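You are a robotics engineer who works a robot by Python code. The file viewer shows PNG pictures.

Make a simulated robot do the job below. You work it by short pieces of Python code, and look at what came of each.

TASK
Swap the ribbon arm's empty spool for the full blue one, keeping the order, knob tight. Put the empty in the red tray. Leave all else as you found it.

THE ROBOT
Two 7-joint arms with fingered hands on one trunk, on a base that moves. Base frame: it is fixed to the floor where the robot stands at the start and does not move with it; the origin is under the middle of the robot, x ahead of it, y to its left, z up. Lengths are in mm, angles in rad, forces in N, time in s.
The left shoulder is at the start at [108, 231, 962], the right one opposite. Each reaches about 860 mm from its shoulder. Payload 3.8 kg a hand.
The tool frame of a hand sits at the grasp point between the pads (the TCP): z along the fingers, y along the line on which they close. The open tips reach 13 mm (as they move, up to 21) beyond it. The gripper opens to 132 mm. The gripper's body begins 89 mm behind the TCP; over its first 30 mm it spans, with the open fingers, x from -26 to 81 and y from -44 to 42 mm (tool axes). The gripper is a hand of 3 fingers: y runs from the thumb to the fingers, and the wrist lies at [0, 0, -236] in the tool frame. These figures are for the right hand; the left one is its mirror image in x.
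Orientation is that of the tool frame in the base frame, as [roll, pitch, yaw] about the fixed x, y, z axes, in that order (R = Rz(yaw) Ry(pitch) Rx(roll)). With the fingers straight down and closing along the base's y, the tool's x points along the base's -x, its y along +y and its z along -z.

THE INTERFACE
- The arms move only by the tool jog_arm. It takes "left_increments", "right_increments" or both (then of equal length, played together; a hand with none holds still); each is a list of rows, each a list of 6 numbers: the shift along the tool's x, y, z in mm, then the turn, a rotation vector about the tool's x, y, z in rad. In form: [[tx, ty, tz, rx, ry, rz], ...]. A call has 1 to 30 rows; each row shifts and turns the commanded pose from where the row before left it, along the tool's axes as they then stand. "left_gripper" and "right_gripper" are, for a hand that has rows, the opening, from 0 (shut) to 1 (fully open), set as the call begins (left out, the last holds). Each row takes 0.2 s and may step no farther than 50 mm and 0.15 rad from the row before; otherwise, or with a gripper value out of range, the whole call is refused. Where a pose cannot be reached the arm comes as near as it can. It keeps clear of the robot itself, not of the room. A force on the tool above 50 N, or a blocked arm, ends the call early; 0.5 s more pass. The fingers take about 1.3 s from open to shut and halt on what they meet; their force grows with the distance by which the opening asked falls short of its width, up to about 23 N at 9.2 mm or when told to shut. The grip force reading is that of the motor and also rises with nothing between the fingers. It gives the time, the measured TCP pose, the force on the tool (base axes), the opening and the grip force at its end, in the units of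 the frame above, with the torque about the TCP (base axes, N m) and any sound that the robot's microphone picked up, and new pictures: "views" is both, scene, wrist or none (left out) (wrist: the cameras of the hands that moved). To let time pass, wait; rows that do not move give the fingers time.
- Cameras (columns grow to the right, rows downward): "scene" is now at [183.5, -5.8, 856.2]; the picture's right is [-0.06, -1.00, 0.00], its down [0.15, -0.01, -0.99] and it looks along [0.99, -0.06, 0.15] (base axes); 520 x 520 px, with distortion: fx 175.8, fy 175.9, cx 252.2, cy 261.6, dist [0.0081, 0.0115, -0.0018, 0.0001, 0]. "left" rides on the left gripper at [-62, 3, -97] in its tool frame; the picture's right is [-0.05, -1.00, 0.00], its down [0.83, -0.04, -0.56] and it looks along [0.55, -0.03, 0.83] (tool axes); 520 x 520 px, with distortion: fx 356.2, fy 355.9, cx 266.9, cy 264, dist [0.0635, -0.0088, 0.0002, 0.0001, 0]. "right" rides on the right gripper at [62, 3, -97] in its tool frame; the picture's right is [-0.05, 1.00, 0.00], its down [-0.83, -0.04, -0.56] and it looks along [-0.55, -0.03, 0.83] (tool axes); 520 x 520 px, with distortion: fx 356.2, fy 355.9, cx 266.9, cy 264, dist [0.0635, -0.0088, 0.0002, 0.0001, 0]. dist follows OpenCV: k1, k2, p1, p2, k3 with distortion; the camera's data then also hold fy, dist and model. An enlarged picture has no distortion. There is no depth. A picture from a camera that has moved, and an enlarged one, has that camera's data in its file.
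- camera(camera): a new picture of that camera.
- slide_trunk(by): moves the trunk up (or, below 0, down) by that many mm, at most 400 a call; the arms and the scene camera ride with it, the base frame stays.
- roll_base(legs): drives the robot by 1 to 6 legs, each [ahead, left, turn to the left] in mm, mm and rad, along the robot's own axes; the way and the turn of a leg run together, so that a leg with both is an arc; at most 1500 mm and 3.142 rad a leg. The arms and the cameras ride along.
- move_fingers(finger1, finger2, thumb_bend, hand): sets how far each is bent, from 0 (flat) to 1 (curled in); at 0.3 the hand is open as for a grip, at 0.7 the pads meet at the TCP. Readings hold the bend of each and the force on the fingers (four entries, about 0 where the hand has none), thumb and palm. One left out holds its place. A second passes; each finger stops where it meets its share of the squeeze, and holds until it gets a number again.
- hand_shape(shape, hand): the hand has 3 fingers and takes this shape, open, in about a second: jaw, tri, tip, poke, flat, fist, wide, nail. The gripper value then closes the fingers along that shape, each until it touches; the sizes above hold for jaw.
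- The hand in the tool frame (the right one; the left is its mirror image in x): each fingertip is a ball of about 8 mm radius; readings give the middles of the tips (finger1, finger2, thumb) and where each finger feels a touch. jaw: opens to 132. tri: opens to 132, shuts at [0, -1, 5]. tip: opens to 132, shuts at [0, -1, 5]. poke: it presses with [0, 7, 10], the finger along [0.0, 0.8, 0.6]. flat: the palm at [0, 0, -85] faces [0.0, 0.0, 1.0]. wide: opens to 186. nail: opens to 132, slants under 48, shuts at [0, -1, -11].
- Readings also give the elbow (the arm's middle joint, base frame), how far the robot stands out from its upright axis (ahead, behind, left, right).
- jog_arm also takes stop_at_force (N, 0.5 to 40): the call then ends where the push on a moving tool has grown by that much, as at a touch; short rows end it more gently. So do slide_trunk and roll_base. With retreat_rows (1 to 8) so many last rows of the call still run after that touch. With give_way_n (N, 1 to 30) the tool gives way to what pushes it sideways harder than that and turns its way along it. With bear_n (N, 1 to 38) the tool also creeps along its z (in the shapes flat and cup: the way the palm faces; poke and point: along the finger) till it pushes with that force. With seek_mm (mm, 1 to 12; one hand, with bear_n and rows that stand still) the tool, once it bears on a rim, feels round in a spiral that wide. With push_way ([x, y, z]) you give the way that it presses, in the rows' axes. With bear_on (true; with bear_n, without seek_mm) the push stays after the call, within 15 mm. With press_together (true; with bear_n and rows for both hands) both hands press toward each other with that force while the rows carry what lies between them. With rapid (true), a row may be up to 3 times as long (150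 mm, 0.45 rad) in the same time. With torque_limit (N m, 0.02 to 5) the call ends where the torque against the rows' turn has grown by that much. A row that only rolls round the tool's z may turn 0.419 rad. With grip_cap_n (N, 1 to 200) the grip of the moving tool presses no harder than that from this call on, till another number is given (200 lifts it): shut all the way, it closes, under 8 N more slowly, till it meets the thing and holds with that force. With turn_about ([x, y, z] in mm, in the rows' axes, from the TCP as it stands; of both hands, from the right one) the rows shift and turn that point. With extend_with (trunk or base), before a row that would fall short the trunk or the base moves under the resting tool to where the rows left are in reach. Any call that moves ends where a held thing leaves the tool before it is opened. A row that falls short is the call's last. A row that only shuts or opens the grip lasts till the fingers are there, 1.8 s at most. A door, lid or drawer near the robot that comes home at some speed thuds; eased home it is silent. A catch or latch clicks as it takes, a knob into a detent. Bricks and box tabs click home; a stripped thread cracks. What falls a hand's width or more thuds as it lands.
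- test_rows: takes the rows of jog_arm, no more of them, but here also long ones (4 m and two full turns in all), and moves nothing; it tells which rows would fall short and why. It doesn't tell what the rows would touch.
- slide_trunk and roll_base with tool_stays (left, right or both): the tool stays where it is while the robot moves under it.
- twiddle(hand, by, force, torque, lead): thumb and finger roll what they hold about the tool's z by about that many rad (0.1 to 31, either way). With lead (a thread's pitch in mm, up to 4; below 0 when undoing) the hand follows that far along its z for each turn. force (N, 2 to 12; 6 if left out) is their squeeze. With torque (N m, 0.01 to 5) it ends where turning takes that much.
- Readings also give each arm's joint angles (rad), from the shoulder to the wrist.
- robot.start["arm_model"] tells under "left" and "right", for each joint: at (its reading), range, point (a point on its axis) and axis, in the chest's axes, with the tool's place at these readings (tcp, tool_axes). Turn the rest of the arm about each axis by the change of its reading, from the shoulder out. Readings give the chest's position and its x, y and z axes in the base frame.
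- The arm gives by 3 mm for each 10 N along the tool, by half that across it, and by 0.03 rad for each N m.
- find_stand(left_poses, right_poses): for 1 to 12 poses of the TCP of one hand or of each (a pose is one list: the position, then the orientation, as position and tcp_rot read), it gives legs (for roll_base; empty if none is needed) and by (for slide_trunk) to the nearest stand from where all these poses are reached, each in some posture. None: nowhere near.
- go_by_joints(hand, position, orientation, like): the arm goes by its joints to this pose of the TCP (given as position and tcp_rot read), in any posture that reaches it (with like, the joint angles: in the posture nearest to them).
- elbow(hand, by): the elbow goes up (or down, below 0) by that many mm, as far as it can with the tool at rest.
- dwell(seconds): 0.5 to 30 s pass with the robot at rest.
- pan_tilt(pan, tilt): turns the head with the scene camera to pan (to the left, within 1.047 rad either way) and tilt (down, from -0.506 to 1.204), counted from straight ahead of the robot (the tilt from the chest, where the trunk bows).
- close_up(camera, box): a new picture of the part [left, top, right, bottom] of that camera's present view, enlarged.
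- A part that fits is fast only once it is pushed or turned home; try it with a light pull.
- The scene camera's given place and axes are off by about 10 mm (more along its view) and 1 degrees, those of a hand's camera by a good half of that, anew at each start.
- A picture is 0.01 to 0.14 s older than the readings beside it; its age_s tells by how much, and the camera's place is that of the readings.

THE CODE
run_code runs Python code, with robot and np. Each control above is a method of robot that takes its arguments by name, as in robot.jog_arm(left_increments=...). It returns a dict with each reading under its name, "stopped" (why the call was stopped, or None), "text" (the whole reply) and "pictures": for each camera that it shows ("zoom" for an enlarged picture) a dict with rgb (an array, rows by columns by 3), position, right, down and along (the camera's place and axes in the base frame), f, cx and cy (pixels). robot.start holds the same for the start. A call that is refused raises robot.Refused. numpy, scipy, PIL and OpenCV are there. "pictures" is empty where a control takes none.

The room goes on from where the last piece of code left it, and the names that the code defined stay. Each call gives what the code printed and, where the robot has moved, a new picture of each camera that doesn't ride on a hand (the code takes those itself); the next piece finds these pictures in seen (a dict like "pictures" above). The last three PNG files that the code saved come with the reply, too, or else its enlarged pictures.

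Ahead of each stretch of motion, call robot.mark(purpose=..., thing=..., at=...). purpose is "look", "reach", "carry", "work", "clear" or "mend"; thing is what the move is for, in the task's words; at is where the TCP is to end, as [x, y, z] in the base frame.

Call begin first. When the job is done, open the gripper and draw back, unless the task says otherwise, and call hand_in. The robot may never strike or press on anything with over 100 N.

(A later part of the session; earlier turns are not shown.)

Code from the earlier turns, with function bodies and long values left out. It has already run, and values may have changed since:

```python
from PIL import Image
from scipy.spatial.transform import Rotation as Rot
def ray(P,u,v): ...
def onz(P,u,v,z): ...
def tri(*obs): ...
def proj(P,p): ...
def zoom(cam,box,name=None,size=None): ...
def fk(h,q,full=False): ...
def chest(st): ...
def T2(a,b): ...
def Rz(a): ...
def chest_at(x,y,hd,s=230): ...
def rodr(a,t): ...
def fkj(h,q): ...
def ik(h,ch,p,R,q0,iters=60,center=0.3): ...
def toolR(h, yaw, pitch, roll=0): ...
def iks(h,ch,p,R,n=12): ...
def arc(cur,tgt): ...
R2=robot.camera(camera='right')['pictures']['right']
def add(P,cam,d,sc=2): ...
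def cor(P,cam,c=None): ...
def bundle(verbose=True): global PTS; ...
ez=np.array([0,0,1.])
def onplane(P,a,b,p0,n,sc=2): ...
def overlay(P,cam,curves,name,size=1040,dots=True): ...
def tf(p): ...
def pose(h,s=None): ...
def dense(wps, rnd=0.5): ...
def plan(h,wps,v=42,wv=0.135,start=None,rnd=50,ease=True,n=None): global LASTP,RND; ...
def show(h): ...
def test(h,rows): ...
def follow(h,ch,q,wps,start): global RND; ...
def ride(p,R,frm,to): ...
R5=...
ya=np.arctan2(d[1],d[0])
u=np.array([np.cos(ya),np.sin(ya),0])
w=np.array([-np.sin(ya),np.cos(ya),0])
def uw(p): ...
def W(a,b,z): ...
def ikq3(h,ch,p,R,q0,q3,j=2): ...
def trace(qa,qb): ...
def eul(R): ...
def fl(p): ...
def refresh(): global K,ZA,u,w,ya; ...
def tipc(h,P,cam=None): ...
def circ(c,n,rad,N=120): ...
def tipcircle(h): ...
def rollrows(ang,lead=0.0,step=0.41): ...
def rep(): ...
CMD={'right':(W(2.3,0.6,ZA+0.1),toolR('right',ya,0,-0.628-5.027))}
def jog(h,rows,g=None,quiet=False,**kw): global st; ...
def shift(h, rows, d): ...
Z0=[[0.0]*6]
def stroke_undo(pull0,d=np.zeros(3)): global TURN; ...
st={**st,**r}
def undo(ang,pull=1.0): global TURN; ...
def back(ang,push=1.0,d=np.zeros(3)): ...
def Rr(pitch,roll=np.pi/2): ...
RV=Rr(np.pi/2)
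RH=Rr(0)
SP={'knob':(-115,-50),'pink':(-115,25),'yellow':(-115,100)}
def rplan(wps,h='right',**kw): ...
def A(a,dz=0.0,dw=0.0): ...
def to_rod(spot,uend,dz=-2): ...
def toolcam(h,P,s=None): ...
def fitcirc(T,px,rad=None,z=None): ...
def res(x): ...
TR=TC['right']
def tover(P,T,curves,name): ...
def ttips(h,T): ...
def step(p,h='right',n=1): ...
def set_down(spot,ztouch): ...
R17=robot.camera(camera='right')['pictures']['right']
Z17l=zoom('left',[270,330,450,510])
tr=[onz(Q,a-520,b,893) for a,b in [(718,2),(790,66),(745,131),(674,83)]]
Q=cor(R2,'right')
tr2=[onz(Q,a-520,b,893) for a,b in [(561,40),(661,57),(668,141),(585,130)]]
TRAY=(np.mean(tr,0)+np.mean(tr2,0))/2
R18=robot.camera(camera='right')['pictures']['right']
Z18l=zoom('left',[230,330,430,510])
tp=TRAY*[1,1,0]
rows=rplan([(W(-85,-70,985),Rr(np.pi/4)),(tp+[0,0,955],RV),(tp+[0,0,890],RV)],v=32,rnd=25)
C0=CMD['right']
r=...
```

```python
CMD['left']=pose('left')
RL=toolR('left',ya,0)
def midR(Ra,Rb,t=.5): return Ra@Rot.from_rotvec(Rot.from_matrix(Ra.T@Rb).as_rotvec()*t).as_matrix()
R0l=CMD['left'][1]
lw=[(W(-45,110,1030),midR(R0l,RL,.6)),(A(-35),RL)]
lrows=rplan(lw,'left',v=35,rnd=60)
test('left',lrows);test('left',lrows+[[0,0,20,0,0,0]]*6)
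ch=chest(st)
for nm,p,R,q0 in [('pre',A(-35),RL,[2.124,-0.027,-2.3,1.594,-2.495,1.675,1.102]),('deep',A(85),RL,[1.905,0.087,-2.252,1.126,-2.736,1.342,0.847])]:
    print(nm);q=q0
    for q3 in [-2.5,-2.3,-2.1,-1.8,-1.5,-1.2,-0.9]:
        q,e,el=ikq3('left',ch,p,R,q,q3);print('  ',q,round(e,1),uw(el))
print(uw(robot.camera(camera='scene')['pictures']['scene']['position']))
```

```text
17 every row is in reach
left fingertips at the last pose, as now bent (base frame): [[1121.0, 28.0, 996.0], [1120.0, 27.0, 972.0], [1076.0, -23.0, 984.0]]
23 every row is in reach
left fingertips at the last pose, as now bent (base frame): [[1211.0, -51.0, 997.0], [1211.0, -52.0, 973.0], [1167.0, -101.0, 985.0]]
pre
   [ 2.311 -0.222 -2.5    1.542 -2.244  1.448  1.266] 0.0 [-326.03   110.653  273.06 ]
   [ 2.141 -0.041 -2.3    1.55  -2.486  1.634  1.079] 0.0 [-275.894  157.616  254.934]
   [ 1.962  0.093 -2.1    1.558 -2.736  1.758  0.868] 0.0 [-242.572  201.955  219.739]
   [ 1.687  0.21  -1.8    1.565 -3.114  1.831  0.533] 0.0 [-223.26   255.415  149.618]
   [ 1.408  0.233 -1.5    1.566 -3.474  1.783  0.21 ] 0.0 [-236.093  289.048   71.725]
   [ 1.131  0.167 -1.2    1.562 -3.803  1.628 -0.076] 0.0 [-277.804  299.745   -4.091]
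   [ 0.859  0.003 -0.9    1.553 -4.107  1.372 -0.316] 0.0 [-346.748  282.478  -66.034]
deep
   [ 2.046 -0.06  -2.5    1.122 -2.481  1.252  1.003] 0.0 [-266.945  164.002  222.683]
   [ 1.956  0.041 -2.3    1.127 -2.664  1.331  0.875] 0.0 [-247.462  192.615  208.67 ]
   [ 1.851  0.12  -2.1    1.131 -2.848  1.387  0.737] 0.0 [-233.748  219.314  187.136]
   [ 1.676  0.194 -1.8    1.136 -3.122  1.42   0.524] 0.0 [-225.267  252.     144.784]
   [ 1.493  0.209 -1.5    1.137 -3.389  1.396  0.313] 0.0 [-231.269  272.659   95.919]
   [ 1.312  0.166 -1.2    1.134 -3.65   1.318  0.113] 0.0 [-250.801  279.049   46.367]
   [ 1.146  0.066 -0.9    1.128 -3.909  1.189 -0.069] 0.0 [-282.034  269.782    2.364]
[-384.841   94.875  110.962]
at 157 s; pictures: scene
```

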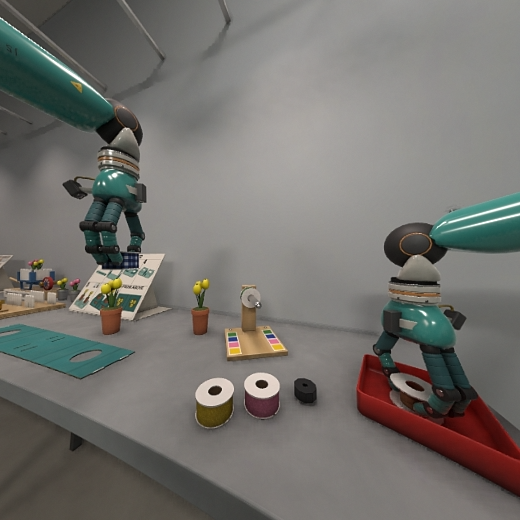

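```python
def jog2(lrows,rrows,lg=None,rg=None,**kw):
    global st
    n=max(len(lrows),len(rrows));lrows=lrows+Z0*(n-len(lrows));rrows=rrows+Z0*(n-len(rrows))
    a=dict(left_increments=lrows,right_increments=rrows)
    if lg is not None:a['left_gripper']=lg
    if rg is not None:a['right_gripper']=rg
    r=robot.jog_arm(**a,**kw);st={**{k:v for k,v in st.items() if k in robot.start},**r}
    print('t',r['clock'],'stop',r['stopped'],{k:v for k,v in r.items() if k not in robot.start and k!='pictures' and 'touch' not in k and 'allow' not in k and 'mean' not in k})
    for h,rows in [('left',lrows),('right',rrows)]:
        p,R=CMD[h]
        for x in rows: p=p+R@np.array(x[:3],float);R=R@Rot.from_rotvec(x[3:]).as_matrix()
        CMD[h]=(p,R) if not r['stopped'] else pose(h)
        P,Q=pose(h);print(h,'uw',uw(P).round(1),'read-cmd',np.array([(P-p)@u,(P-p)@w,(P-p)[2]]).round(1),Rot.from_matrix(Q@R.T).as_rotvec().round(3),'open',r[h+'_opening'],'F',r[h+'_ft_force'],'q',r[h+'_joint angles'])
    return r
robot.mark(purpose="clear",thing="empty spool",at=fl(W(-50,-200,1050)))
r=jog('right',Z0+[[0,0,-8,0,0,0],[0,0,-20,0,0,0],[0,0,-20,0,0,0]],0.62,quiet=True,views='wrist')
Image.fromarray(r['pictures']['right']['rgb']).save('c.png')
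lrows=rplan([(W(-45,110,1030),midR(R0l,RL,.6)),(A(-28,-1.6,0.8),RL)],'left',v=35,rnd=60)
rrows=rplan([(CMD['right'][0]+[0,0,40],RV),(W(-50,-200,1050),RV)],n=10)
robot.mark(purpose="carry",thing="full blue spool",at=fl(A(84,-1.6,0.8)))
r=jog2(lrows,rrows)
L19=robot.camera(camera='left')['pictures']['left'];overlay(L19,'left',[(circ(A(23.2),u,9),'red'),(circ(A(120.5,-1.3),u,29),'lime')],'a.png')
c=proj(cor(robot.camera(camera='right')['pictures']['right'],'right'),A(10));Z19r=zoom('right',[c[0]-80,c[1]-80,c[0]+80,c[1]+80]);overlay(Z19r,'right',[],'b.png')
```

```text
right t 159.1 stop None open 79.4 grip 0.1 F [-0.7, -0.6, -0.3] mean None q7 -2.421 elbz 1210.4 
   read-cmd [ 2.9 -0.2  1. ] [-0.    -0.005 -0.006] cmd uw [-164.3 -208.2  -55.4]
t 163.0 stop None {}
left uw [-24.9   1.2  -3. ] read-cmd [ 3.1 -0.4 -1.7] [-0.001 -0.007  0.001] open 48.6 F [0.1, -0.2, 0.2] q [2.159, -0.079, -2.368, 1.515, -2.442, 1.578, 1.121]
right uw [ -49.7 -201.2   66.4] read-cmd [ 0.3 -1.2  0.8] [-0.    -0.005 -0.006] open 79.4 F [0.3, 0.0, 0.9] q [1.773, 0.99, -1.293, 1.161, 1.723, -1.684, -2.695]
at 163 s; pictures: scene, c.png, a.png, b.png
```

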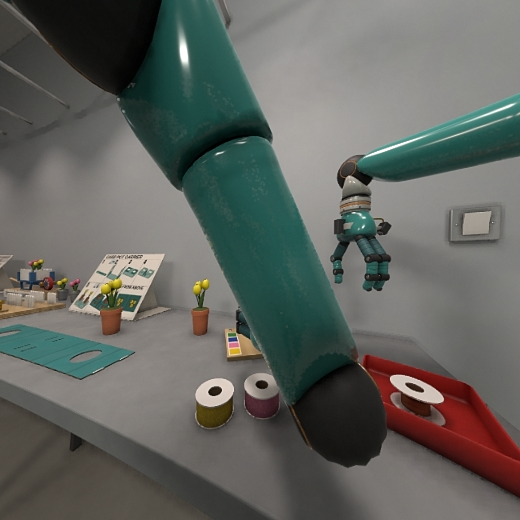

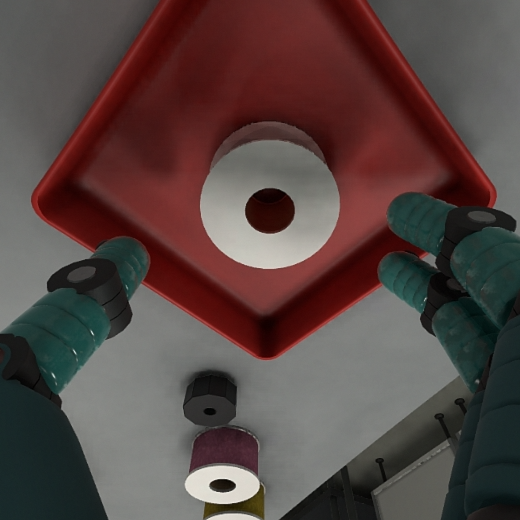

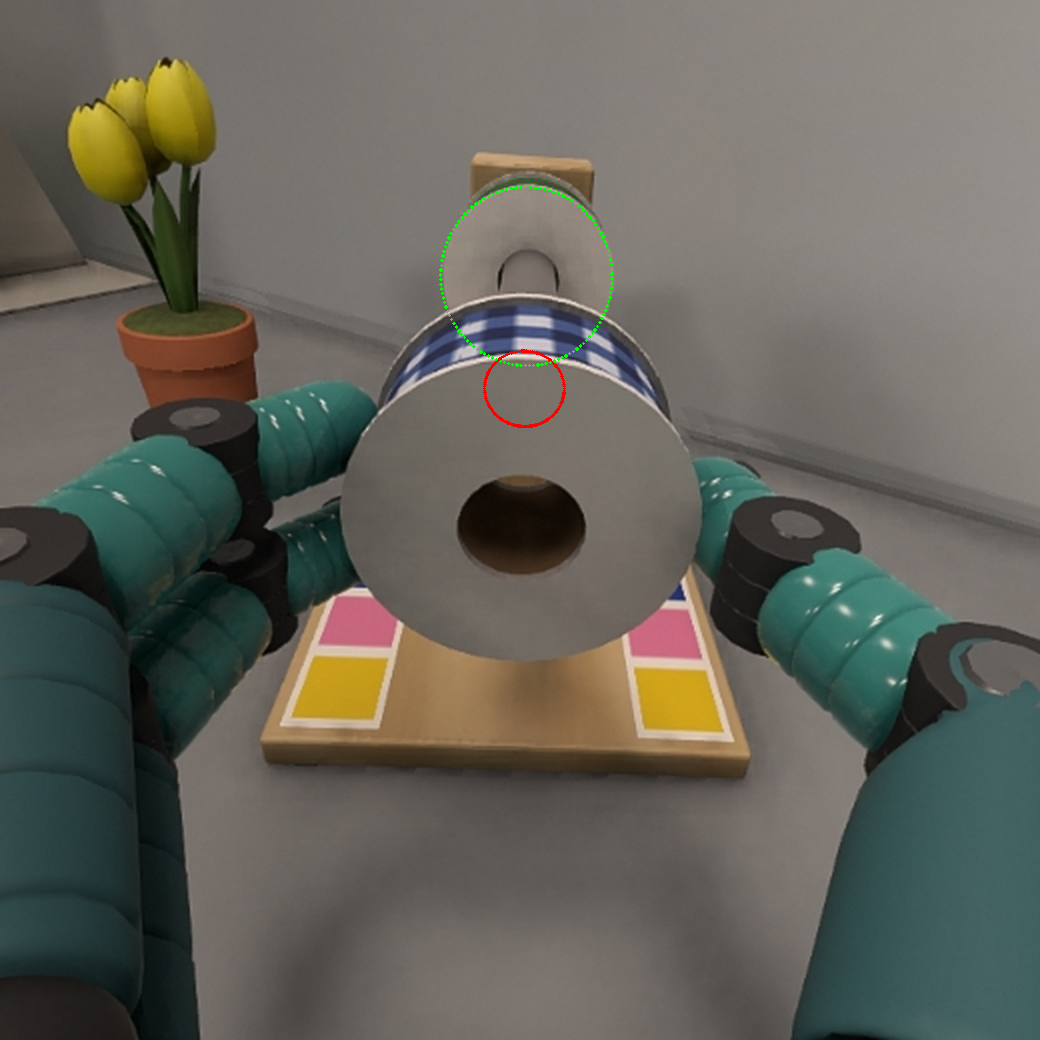

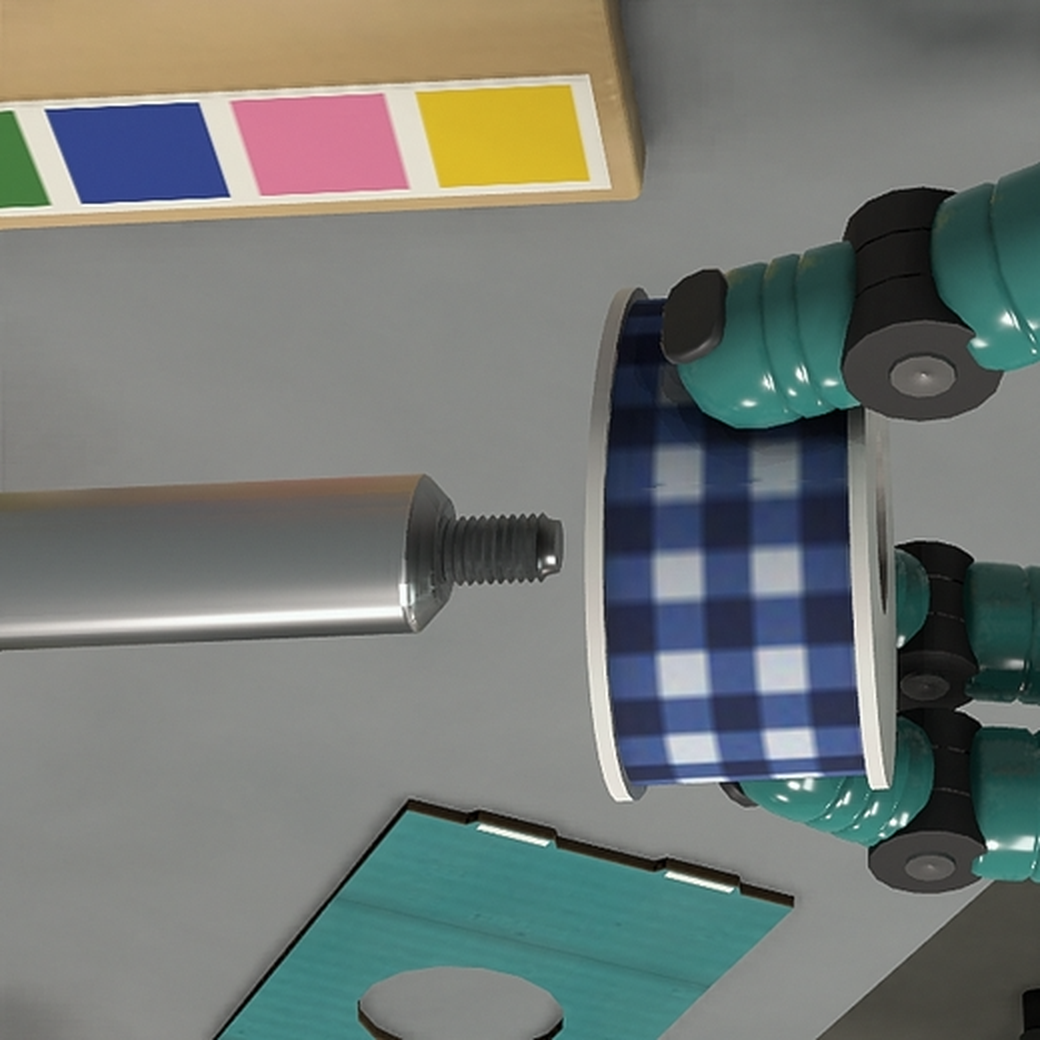

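```python
CMD['left']=(CMD['left'][0]+2.5*u-0.8*ez,CMD['left'][1])
rows=rplan([(A(-12,-1.9,0.3),RL),(A(25,-1.9,0.3),RL)],'left',v=5,rnd=3,ease=False)
r=jog('left',rows,stop_at_force=6,quiet=True)
if not r['stopped'] and np.linalg.norm(st['left_ft_force'])<4:
    r=jog('left',rplan([(A(88,-1.9,0.3),RL)],'left',v=11),quiet=True)
L20=robot.camera(camera='left')['pictures']['left'];overlay(L20,'left',[],'a.png')
c=proj(cor(robot.camera(camera='right')['pictures']['right'],'right'),A(70));Z20r=zoom('right',[c[0]-120,c[1]-120,c[0]+120,c[1]+120]);overlay(Z20r,'right',[],'b.png')
```

```text
left t 165.6 stop None open 48.6 grip 14.7 F [0.8, 0.1, 0.4] mean None q7 1.061 elbz 1228.4 
   read-cmd [0.7 1.9 0.3] [-0.001 -0.006  0.006] cmd uw [25.   1.1 -1.6]
left t 167.5 stop None open 48.6 grip 15.2 F [-0.4, -0.4, -1.4] mean None q7 0.953 elbz 1200.4 
   read-cmd [1.7 1.8 1.5] [ 0.001 -0.003 -0.004] cmd uw [88.   1.1 -1.6]
Traceback (most recent call last):
  File "code59", line 8, in <module>
    c=proj(cor(robot.camera(camera='right')['pictures']['right'],'right'),A(70));Z20r=zoom('right',[c[0]-120,c[1]-120,c[0]+120,c[1]+120]);overlay(Z20r,'right',[],'b.png')
                                                                                      ~~~~^^^^^^^^^^^^^^^^^^^^^^^^^^^^^^^^^^^^^^^^^^^^^^^
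  File "code5", line 4, in zoom
    P=robot.close_up(camera=cam,box=[int(b) for b in box])['pictures']['zoom']
      ~~~~~~~~~~~~~~^^^^^^^^^^^^^^^^^^^^^^^^^^^^^^^^^^^^^^
Refused: 550 is not a number from 0 to 520
at 167 s; pictures: scene, a.png
```

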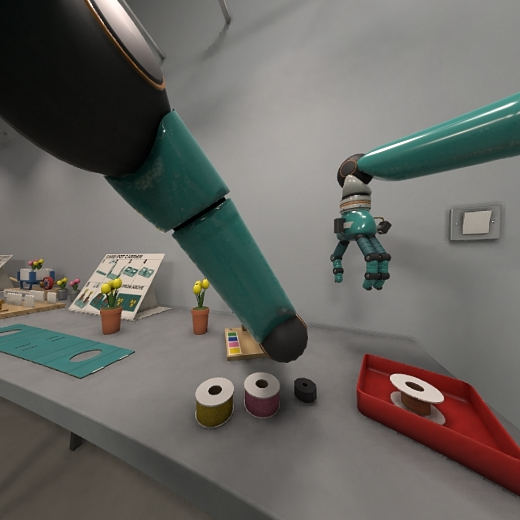

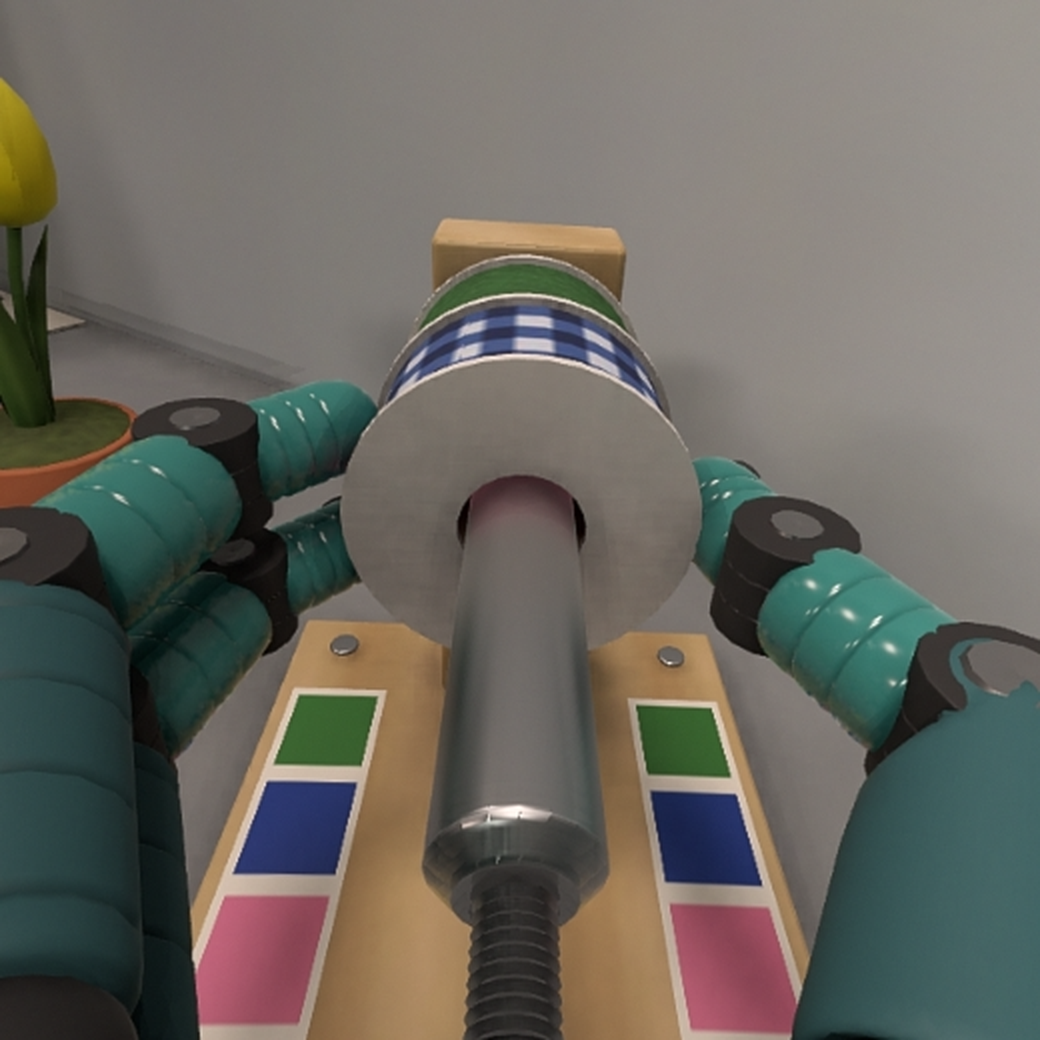

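```python
Z20r=zoom('right',[90,300,310,520]);overlay(Z20r,'right',[],'b.png')
LPARK=(W(-30,260,1100),R0l)
robot.mark(purpose="clear",thing="full blue spool",at=fl(LPARK[0]))
r=jog('left',Z0,0.62,quiet=True)
lrows=rplan([(A(-35,-1,0.3),RL),(W(-50,120,1035),midR(R0l,RL,.55)),LPARK],'left',v=35,rnd=25)
Ls=LASTP
a,b=SP['pink']
rr=rplan([(W(a+10,b-50,990),RV),(W(a,b,950),RV),(W(a,b,925),RV)],v=35,rnd=40);Rs=LASTP
print(len(lrows),len(rr))
wait=len(lrows)-len(rr)+3
for i in range(0,wait+len(rr)+1,2):
    pl,Rl=Ls[min(i,len(Ls)-1)];pr,Rr_=Rs[min(max(i-wait,0),len(Rs)-1)]
    dmin=min(np.linalg.norm((pl-Rl[:,2]*s)-(pr-Rr_[:,2]*t)) for s in np.linspace(0,280,8) for t in np.linspace(0,280,8))
    print(i,uw(pl).round(),uw(pr).round(),dmin.round())
```

```text
left t 168.8 stop None open 79.6 grip 0.1 F [-1.2, -0.7, -0.1] mean [-0.07, 0.24, -0.29] q7 0.955 elbz 1200.4 
   read-cmd [1.6 1.9 1.3] [ 0.    -0.001 -0.005] cmd uw [88.   1.1 -1.6]
20 9
0 [88.  1. -2.] [ -50. -200.   66.] 213.0
2 [34.  1. -1.] [ -50. -200.   66.] 212.0
4 [-30.   8.   2.] [ -50. -200.   66.] 217.0
6 [-40.  41.  17.] [ -50. -200.   66.] 240.0
8 [-44.  75.  31.] [ -50. -200.   66.] 263.0
10 [-48. 108.  45.] [ -50. -200.   66.] 287.0
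12 [-47. 141.  60.] [ -50. -200.   66.] 305.0
14 [-42. 173.  75.] [ -50. -200.   66.] 320.0
16 [-38. 205.  90.] [ -66. -149.   48.] 304.0
18 [-33. 237. 105.] [-86. -86.  26.] 305.0
20 [-30. 260. 116.] [-105.  -24.    1.] 293.0
22 [-30. 260. 116.] [-115.   25.  -45.] 250.0
at 169 s; pictures: scene, b.png
```

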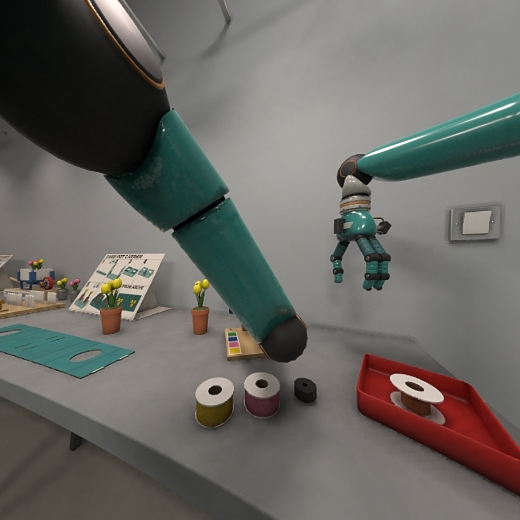

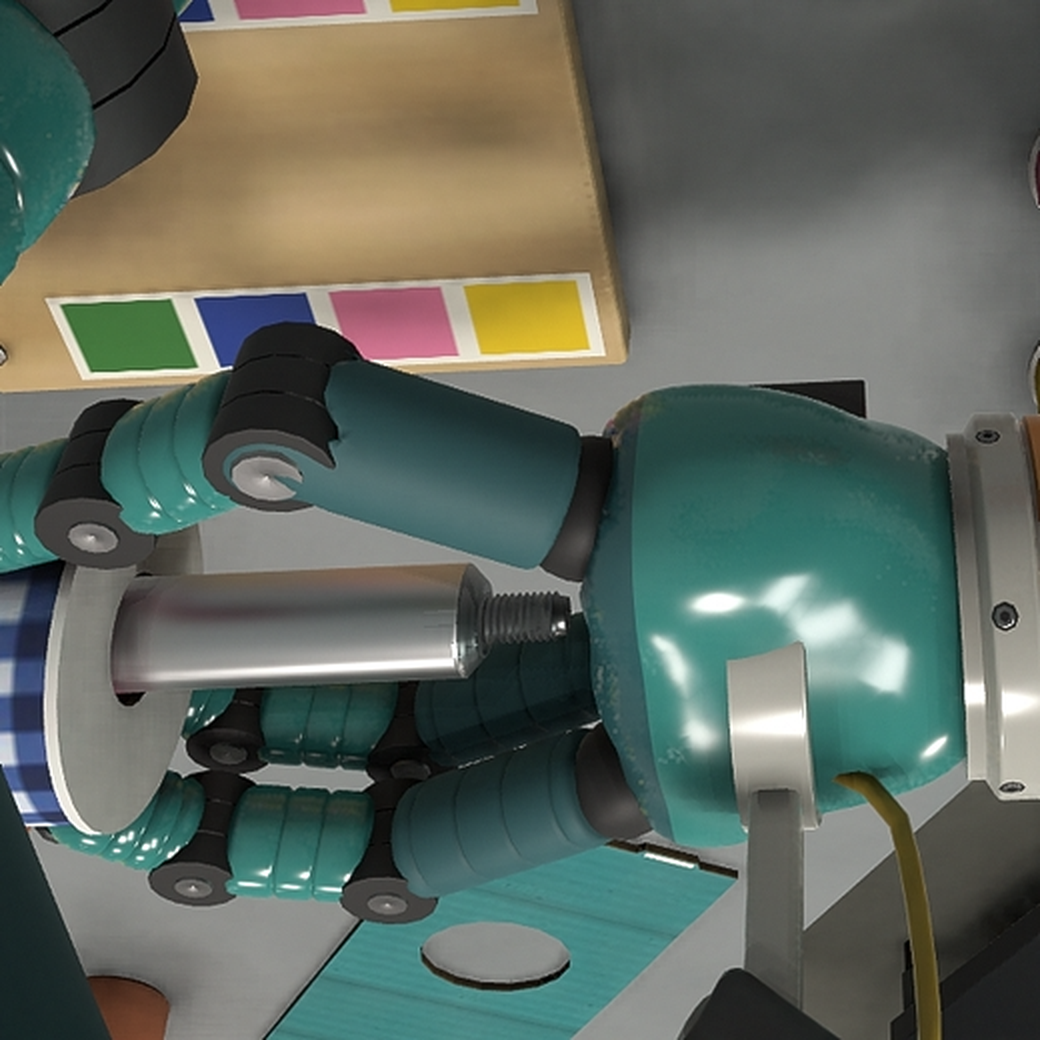

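```python
CMD['right']=(CMD['right'][0]+1.0*u-0.7*w+0.8*ez,CMD['right'][1])
rr=rplan([(W(a+10,b-50,990),RV),(W(a,b,950),RV),(W(a,b,920),RV)],v=35,rnd=40)
robot.mark(purpose="reach",thing="pink spool",at=fl(W(a,b,880)))
r=jog2(lrows,Z0*wait+rr)
R21=robot.camera(camera='right')['pictures']['right'];zt=pose('right')[0][2]-890.4
tover(R21,TR,[(circ([0,0,zt],ez,29),'red'),(circ([0,0,zt],ez,10.3),'red')],'a.png')
Z21l=zoom('left',[250,330,450,520]);overlay(Z21l,'left',[],'b.png')
```

```text
t 174.0 stop None {}
left uw [-32.2 259.5 115.3] read-cmd [-2.2 -0.5 -0.3] [0.001 0.001 0.001] open 79.5 F [-0.4, 0.3, 0.8] q [2.061, 1.007, -1.607, 1.318, -1.152, 1.593, 0.744]
right uw [-115.4   25.9  -65.6] read-cmd [-0.4  0.9 -1.2] [-0.    -0.005 -0.006] open 79.4 F [0.3, 0.5, -0.6] q [1.691, 0.665, -1.398, 1.524, 1.607, -1.442, -2.053]
at 174 s; pictures: scene, a.png, b.png
```

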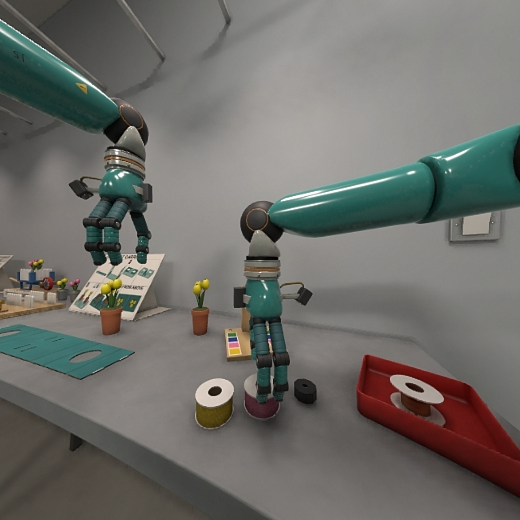

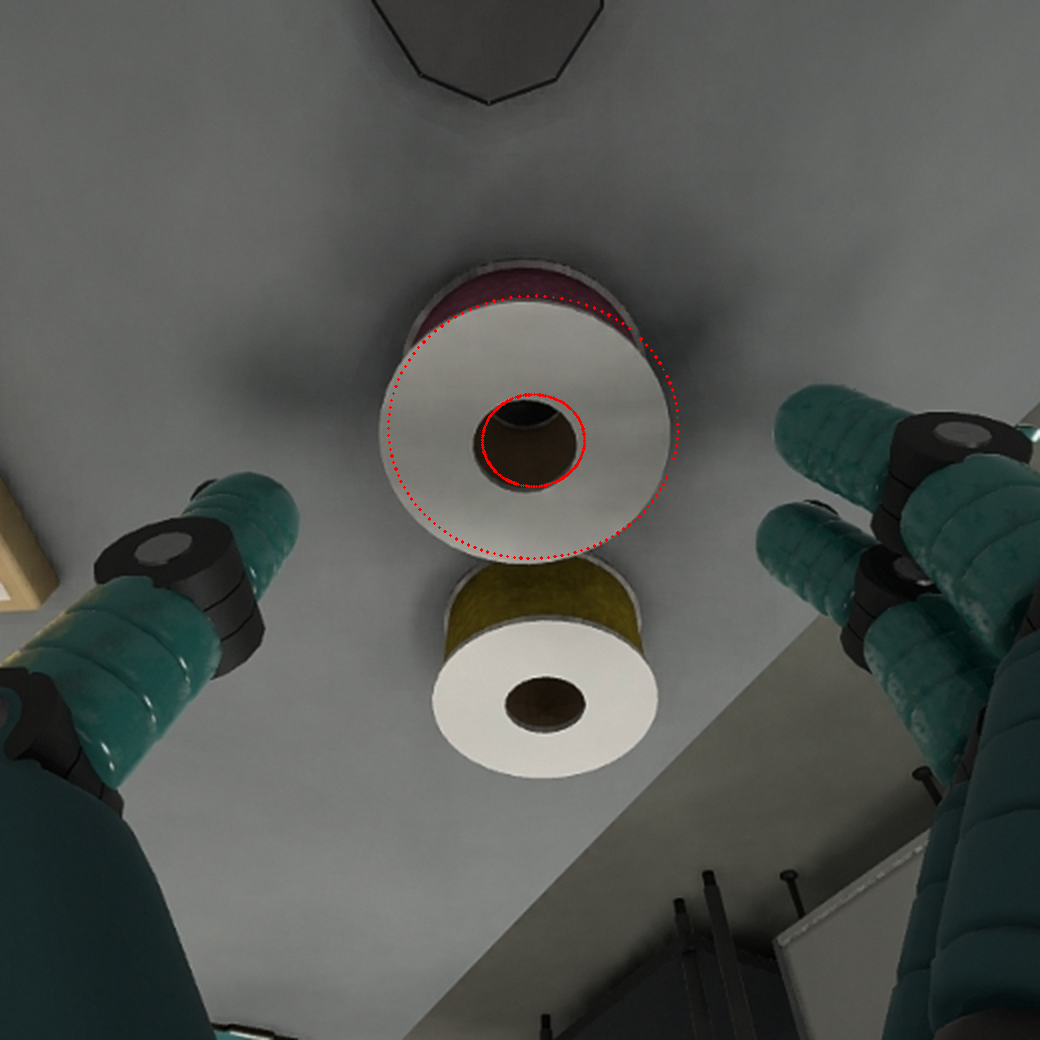

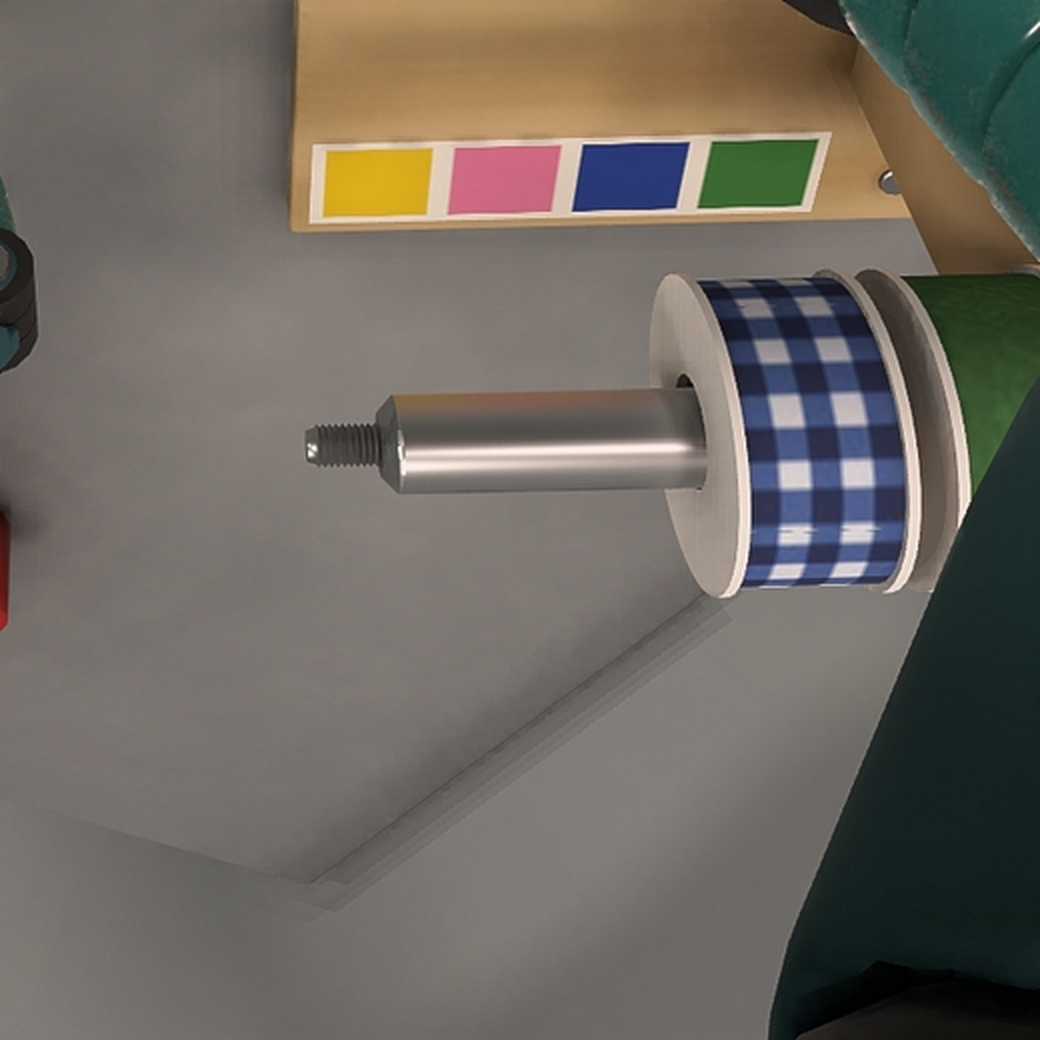

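```python
def pick(dx,dy,dz,cap=15):
    rows=[[dx*f,dy*f,dz*f,0,0,0] for f in (.4,.4,.2)]
    r=jog('right',rows,quiet=True)
    if r['stopped'] or np.linalg.norm(st['right_ft_force'])>3: return False
    r=jog('right',Z0,0.0,grip_cap_n=cap,quiet=True);print(st['right_finger forces'],tipcircle('right'))
    return st['right_finger forces'][4]>6
def to_pre(spot,upre,R=None):
    a,b=spot
    CMD['right']=(CMD['right'][0]*.4+pose('right')[0]*.6,CMD['right'][1])
    return rplan([(W(a,b,935),RV),(W(-80,b*0.3,975),Rr(np.pi/4)),(A(upre-18),RH),(A(upre),RH)],v=30,rnd=20)
ok=pick(-0.8,-1.3,39)
if ok:
    robot.mark(purpose="carry",thing="pink spool",at=fl(A(65.5)))
    r=jog('right',to_pre(SP['pink'],-22),quiet=True)
    R22=robot.camera(camera='right')['pictures']['right'];tover(R22,TR,[(circ([0,0,-10.1],ez,29),'red'),(circ([0,0,22+81],ez,9),'lime')],'a.png')
    Z22l=zoom('left',[230,330,410,510]);overlay(Z22l,'left',[],'b.png')
```

```text
right t 175.1 stop None open 79.4 grip 0.0 F [0.2, 0.5, 0.7] mean None q7 -2.066 elbz 1171.5 
   read-cmd [ 1.5  1.4 -1.4] [-0.    -0.005 -0.006] cmd uw [-113.7   25.8 -103.4]
right t 176.8 stop None open 50.1 grip 15.1 F [0.1, -0.2, -1.0] mean [-0.17, -0.11, -0.07] q7 -2.066 elbz 1171.5 
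   read-cmd [ 1.5  1.4 -1.5] [-0.    -0.005 -0.006] cmd uw [-113.7   25.8 -103.4]
[3.1, 3.0, 0.1, 0.0, 6.1, 0.0] (array([ 1.401, -0.117]), np.float64(34.61579809765043))
right t 180.3 stop None open 48.5 grip 14.7 F [0.0, 1.0, -0.5] mean None q7 -1.115 elbz 1124.9 
   read-cmd [-1.5  0.2 -0. ] [-0.004  0.002 -0.002] cmd uw [-22.    0.8   0.3]
at 180 s; pictures: scene, a.png, b.png
```

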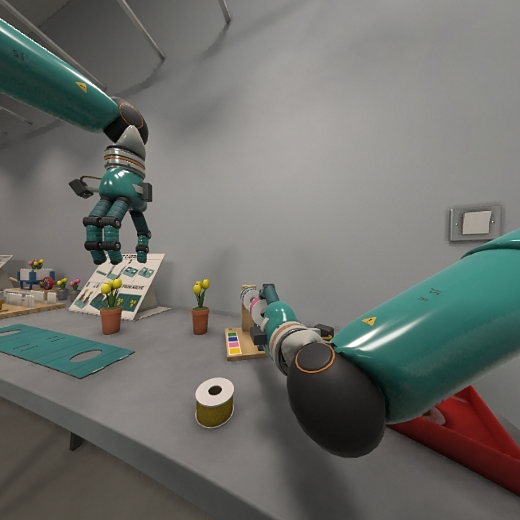

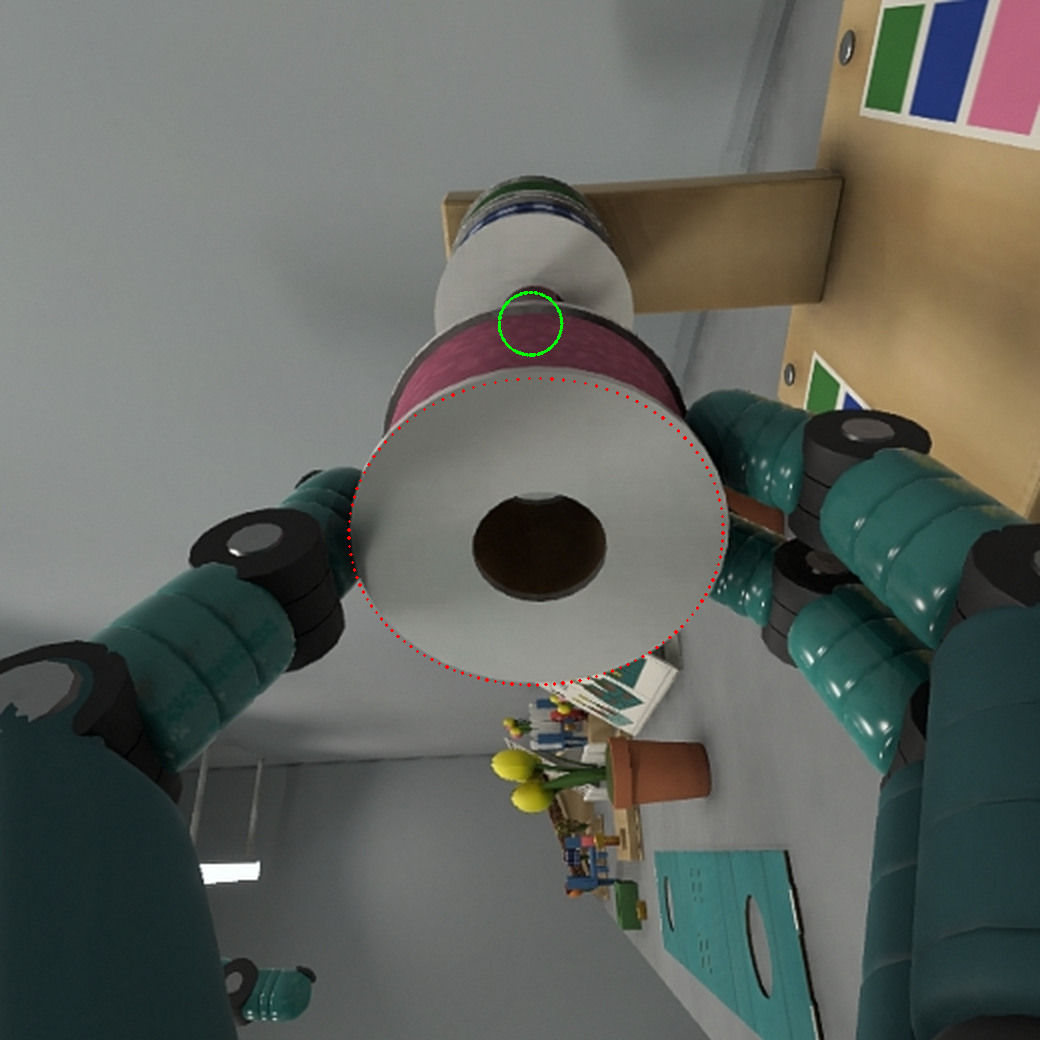

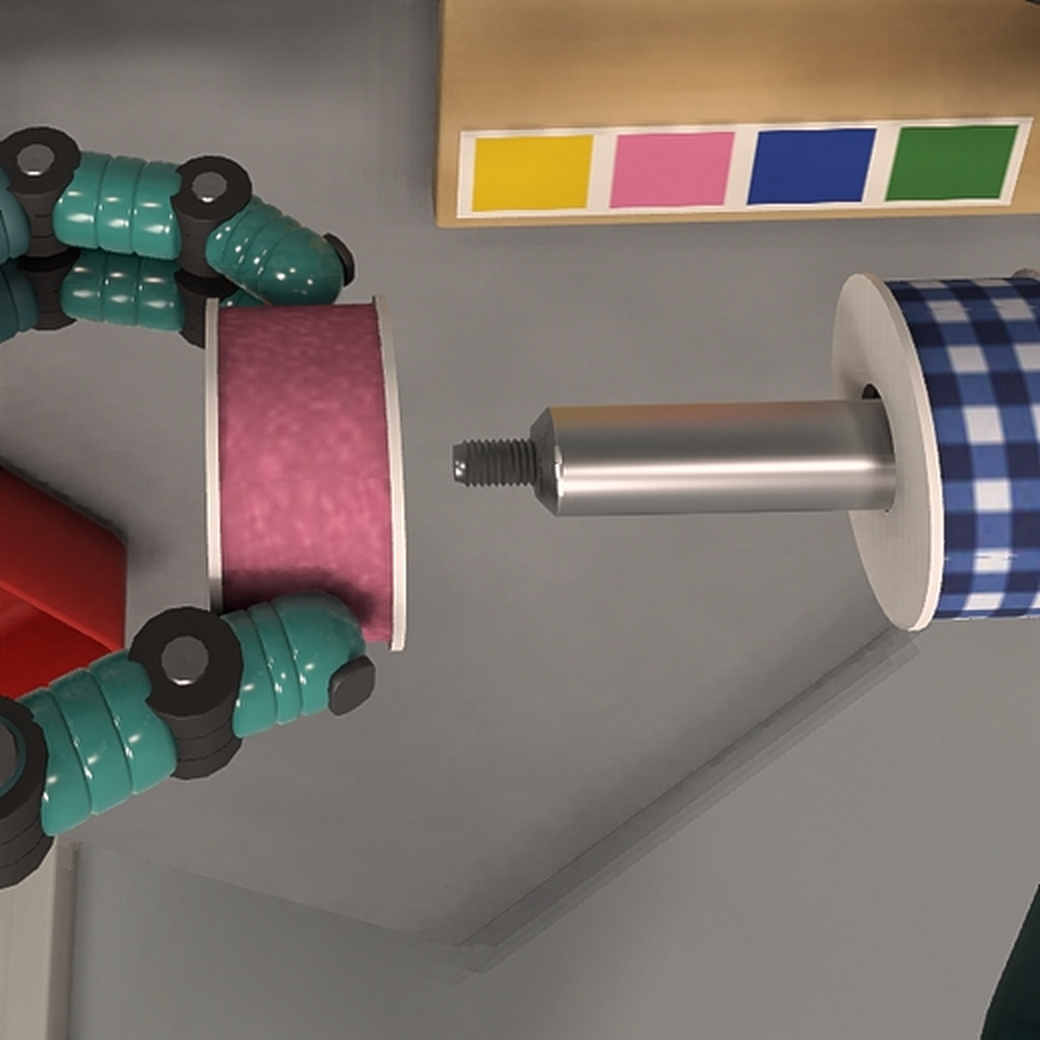

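```python
def insert(uend,dz,dw):
    rows=rplan([(A(-10,dz,dw),RH),(A(uend-8,dz,dw),RH)],v=5,rnd=3,ease=False)+[[0,0,2.5,0,0,0]]*5
    C=CMD['right'];r=jog('right',rows,stop_at_force=4,quiet=True)
    if r['stopped']: CMD['right']=(A(uw(pose('right')[0])[0],dz,dw)*.5+.5*pose('right')[0],RH)
    print(uw(pose('right')[0]));return r
r=insert(67,-0.2,1.5)
R23=robot.camera(camera='right')['pictures']['right'];tover(R23,TR,[],'a.png')
Z23l=zoom('left',[280,320,470,510]);overlay(Z23l,'left',[],'b.png')
```

```text
cmd reset
right t 185.4 stop stopped in row 22 (right hand): the force on the tool changed by as much as was asked; the commanded pose now lies on the row's line, as far along as the tool got open 46.4 grip 15.3 F [0.1, 0.6, -0.5] mean None q7 -1.061 elbz 1129.7 {'stopped in row 22 (right hand)': "the force on the tool changed by as much as was asked; the commanded pose now lies on the row's line, as far along as the tool got"}
   read-cmd [0. 0. 0.] [0. 0. 0.] cmd uw [68.8  2.9  0.8]
[68.772  2.894  0.762]
at 185 s; pictures: scene, a.png, b.png
```

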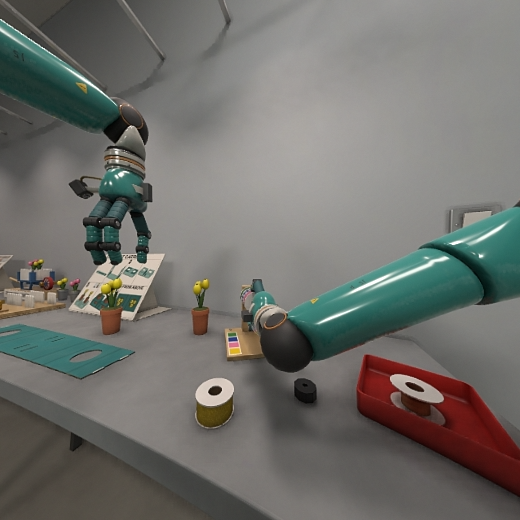

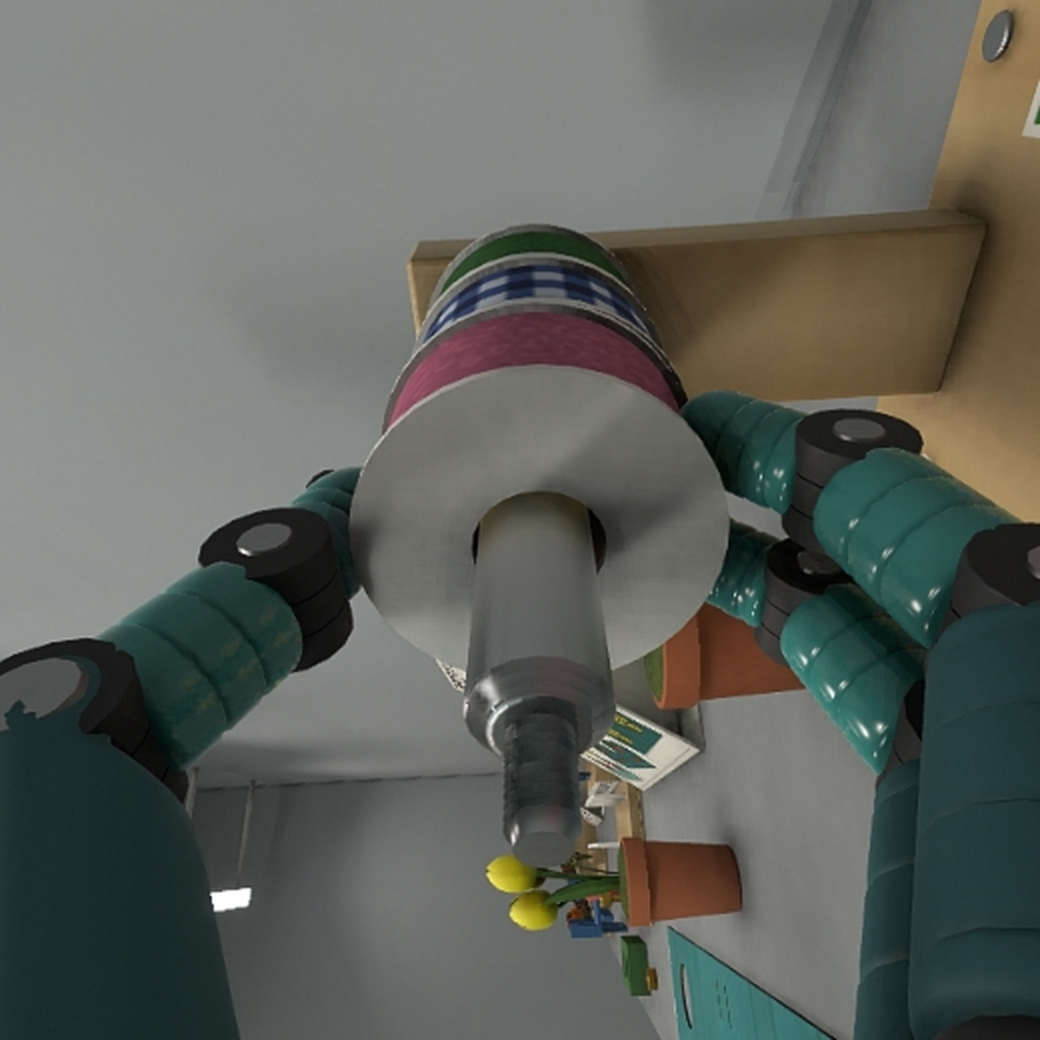

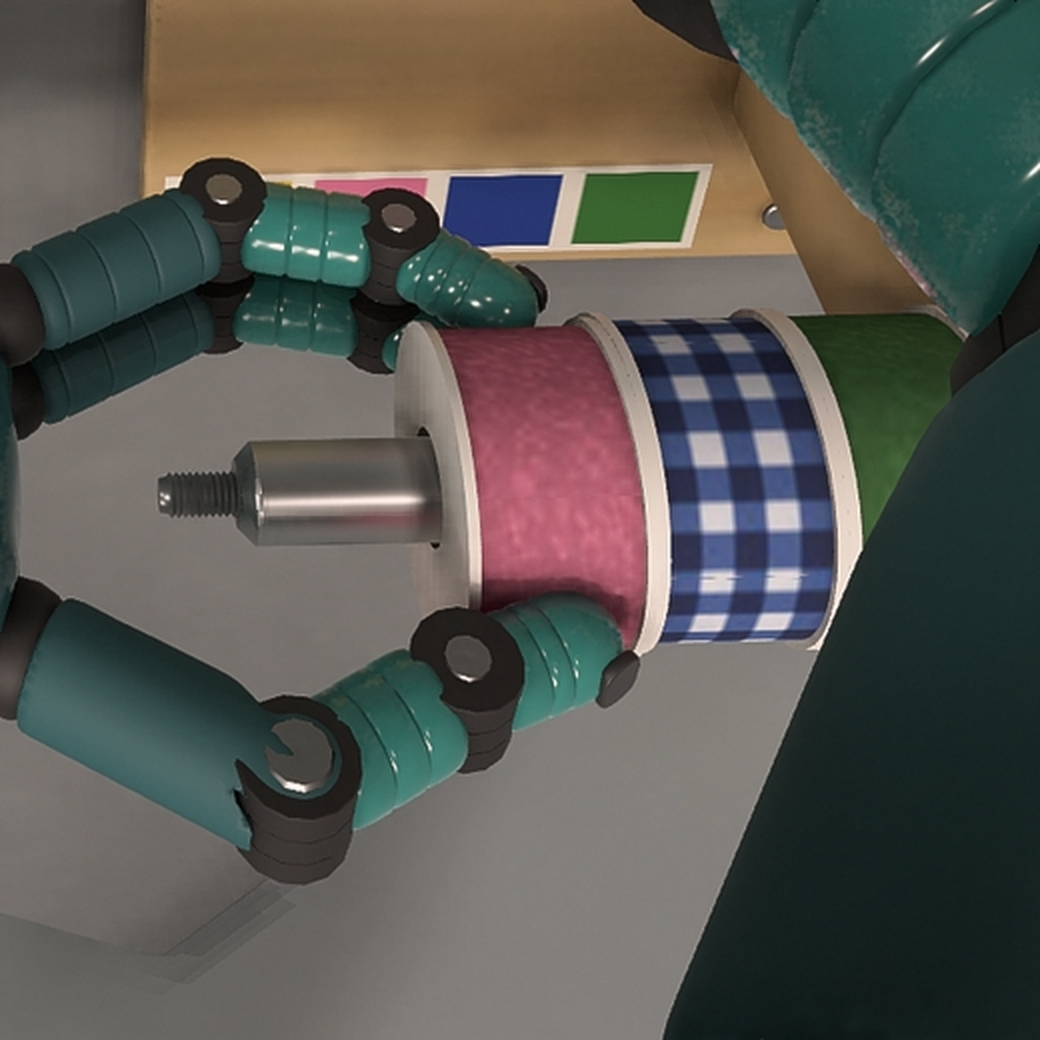

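```python
def from_rod(spot,zend,R=None):
    a,b=spot;R=RV if R is None else R
    return rplan([(A(-30,0,0.5),RH),(W(-78,b*0.3,975),midR(RH,R)),(W(a,b,945),R),(W(a,b,zend),R)],v=32,rnd=20)
robot.mark(purpose="reach",thing="yellow spool",at=fl(W(*SP['yellow'],880)))
r=jog('right',Z0+from_rod(SP['yellow'],920),0.62,quiet=True)
R24=robot.camera(camera='right')['pictures']['right'];zt=pose('right')[0][2]-890.4
tover(R24,TR,[(circ([0,0,zt],ez,29),'red'),(circ([0,0,zt],ez,10.3),'red')],'a.png')
Z24l=zoom('left',[280,320,470,510]);overlay(Z24l,'left',[],'b.png')
```

```text
right t 190.3 stop None open 80.6 grip 0.0 F [0.1, -0.1, -1.2] mean None q7 -2.0 elbz 1178.6 
   read-cmd [ 1.3 -0.9  0.8] [-0.003 -0.001  0.   ] cmd uw [-115.   100.   -64.4]
at 190 s; pictures: scene, a.png, b.png
```

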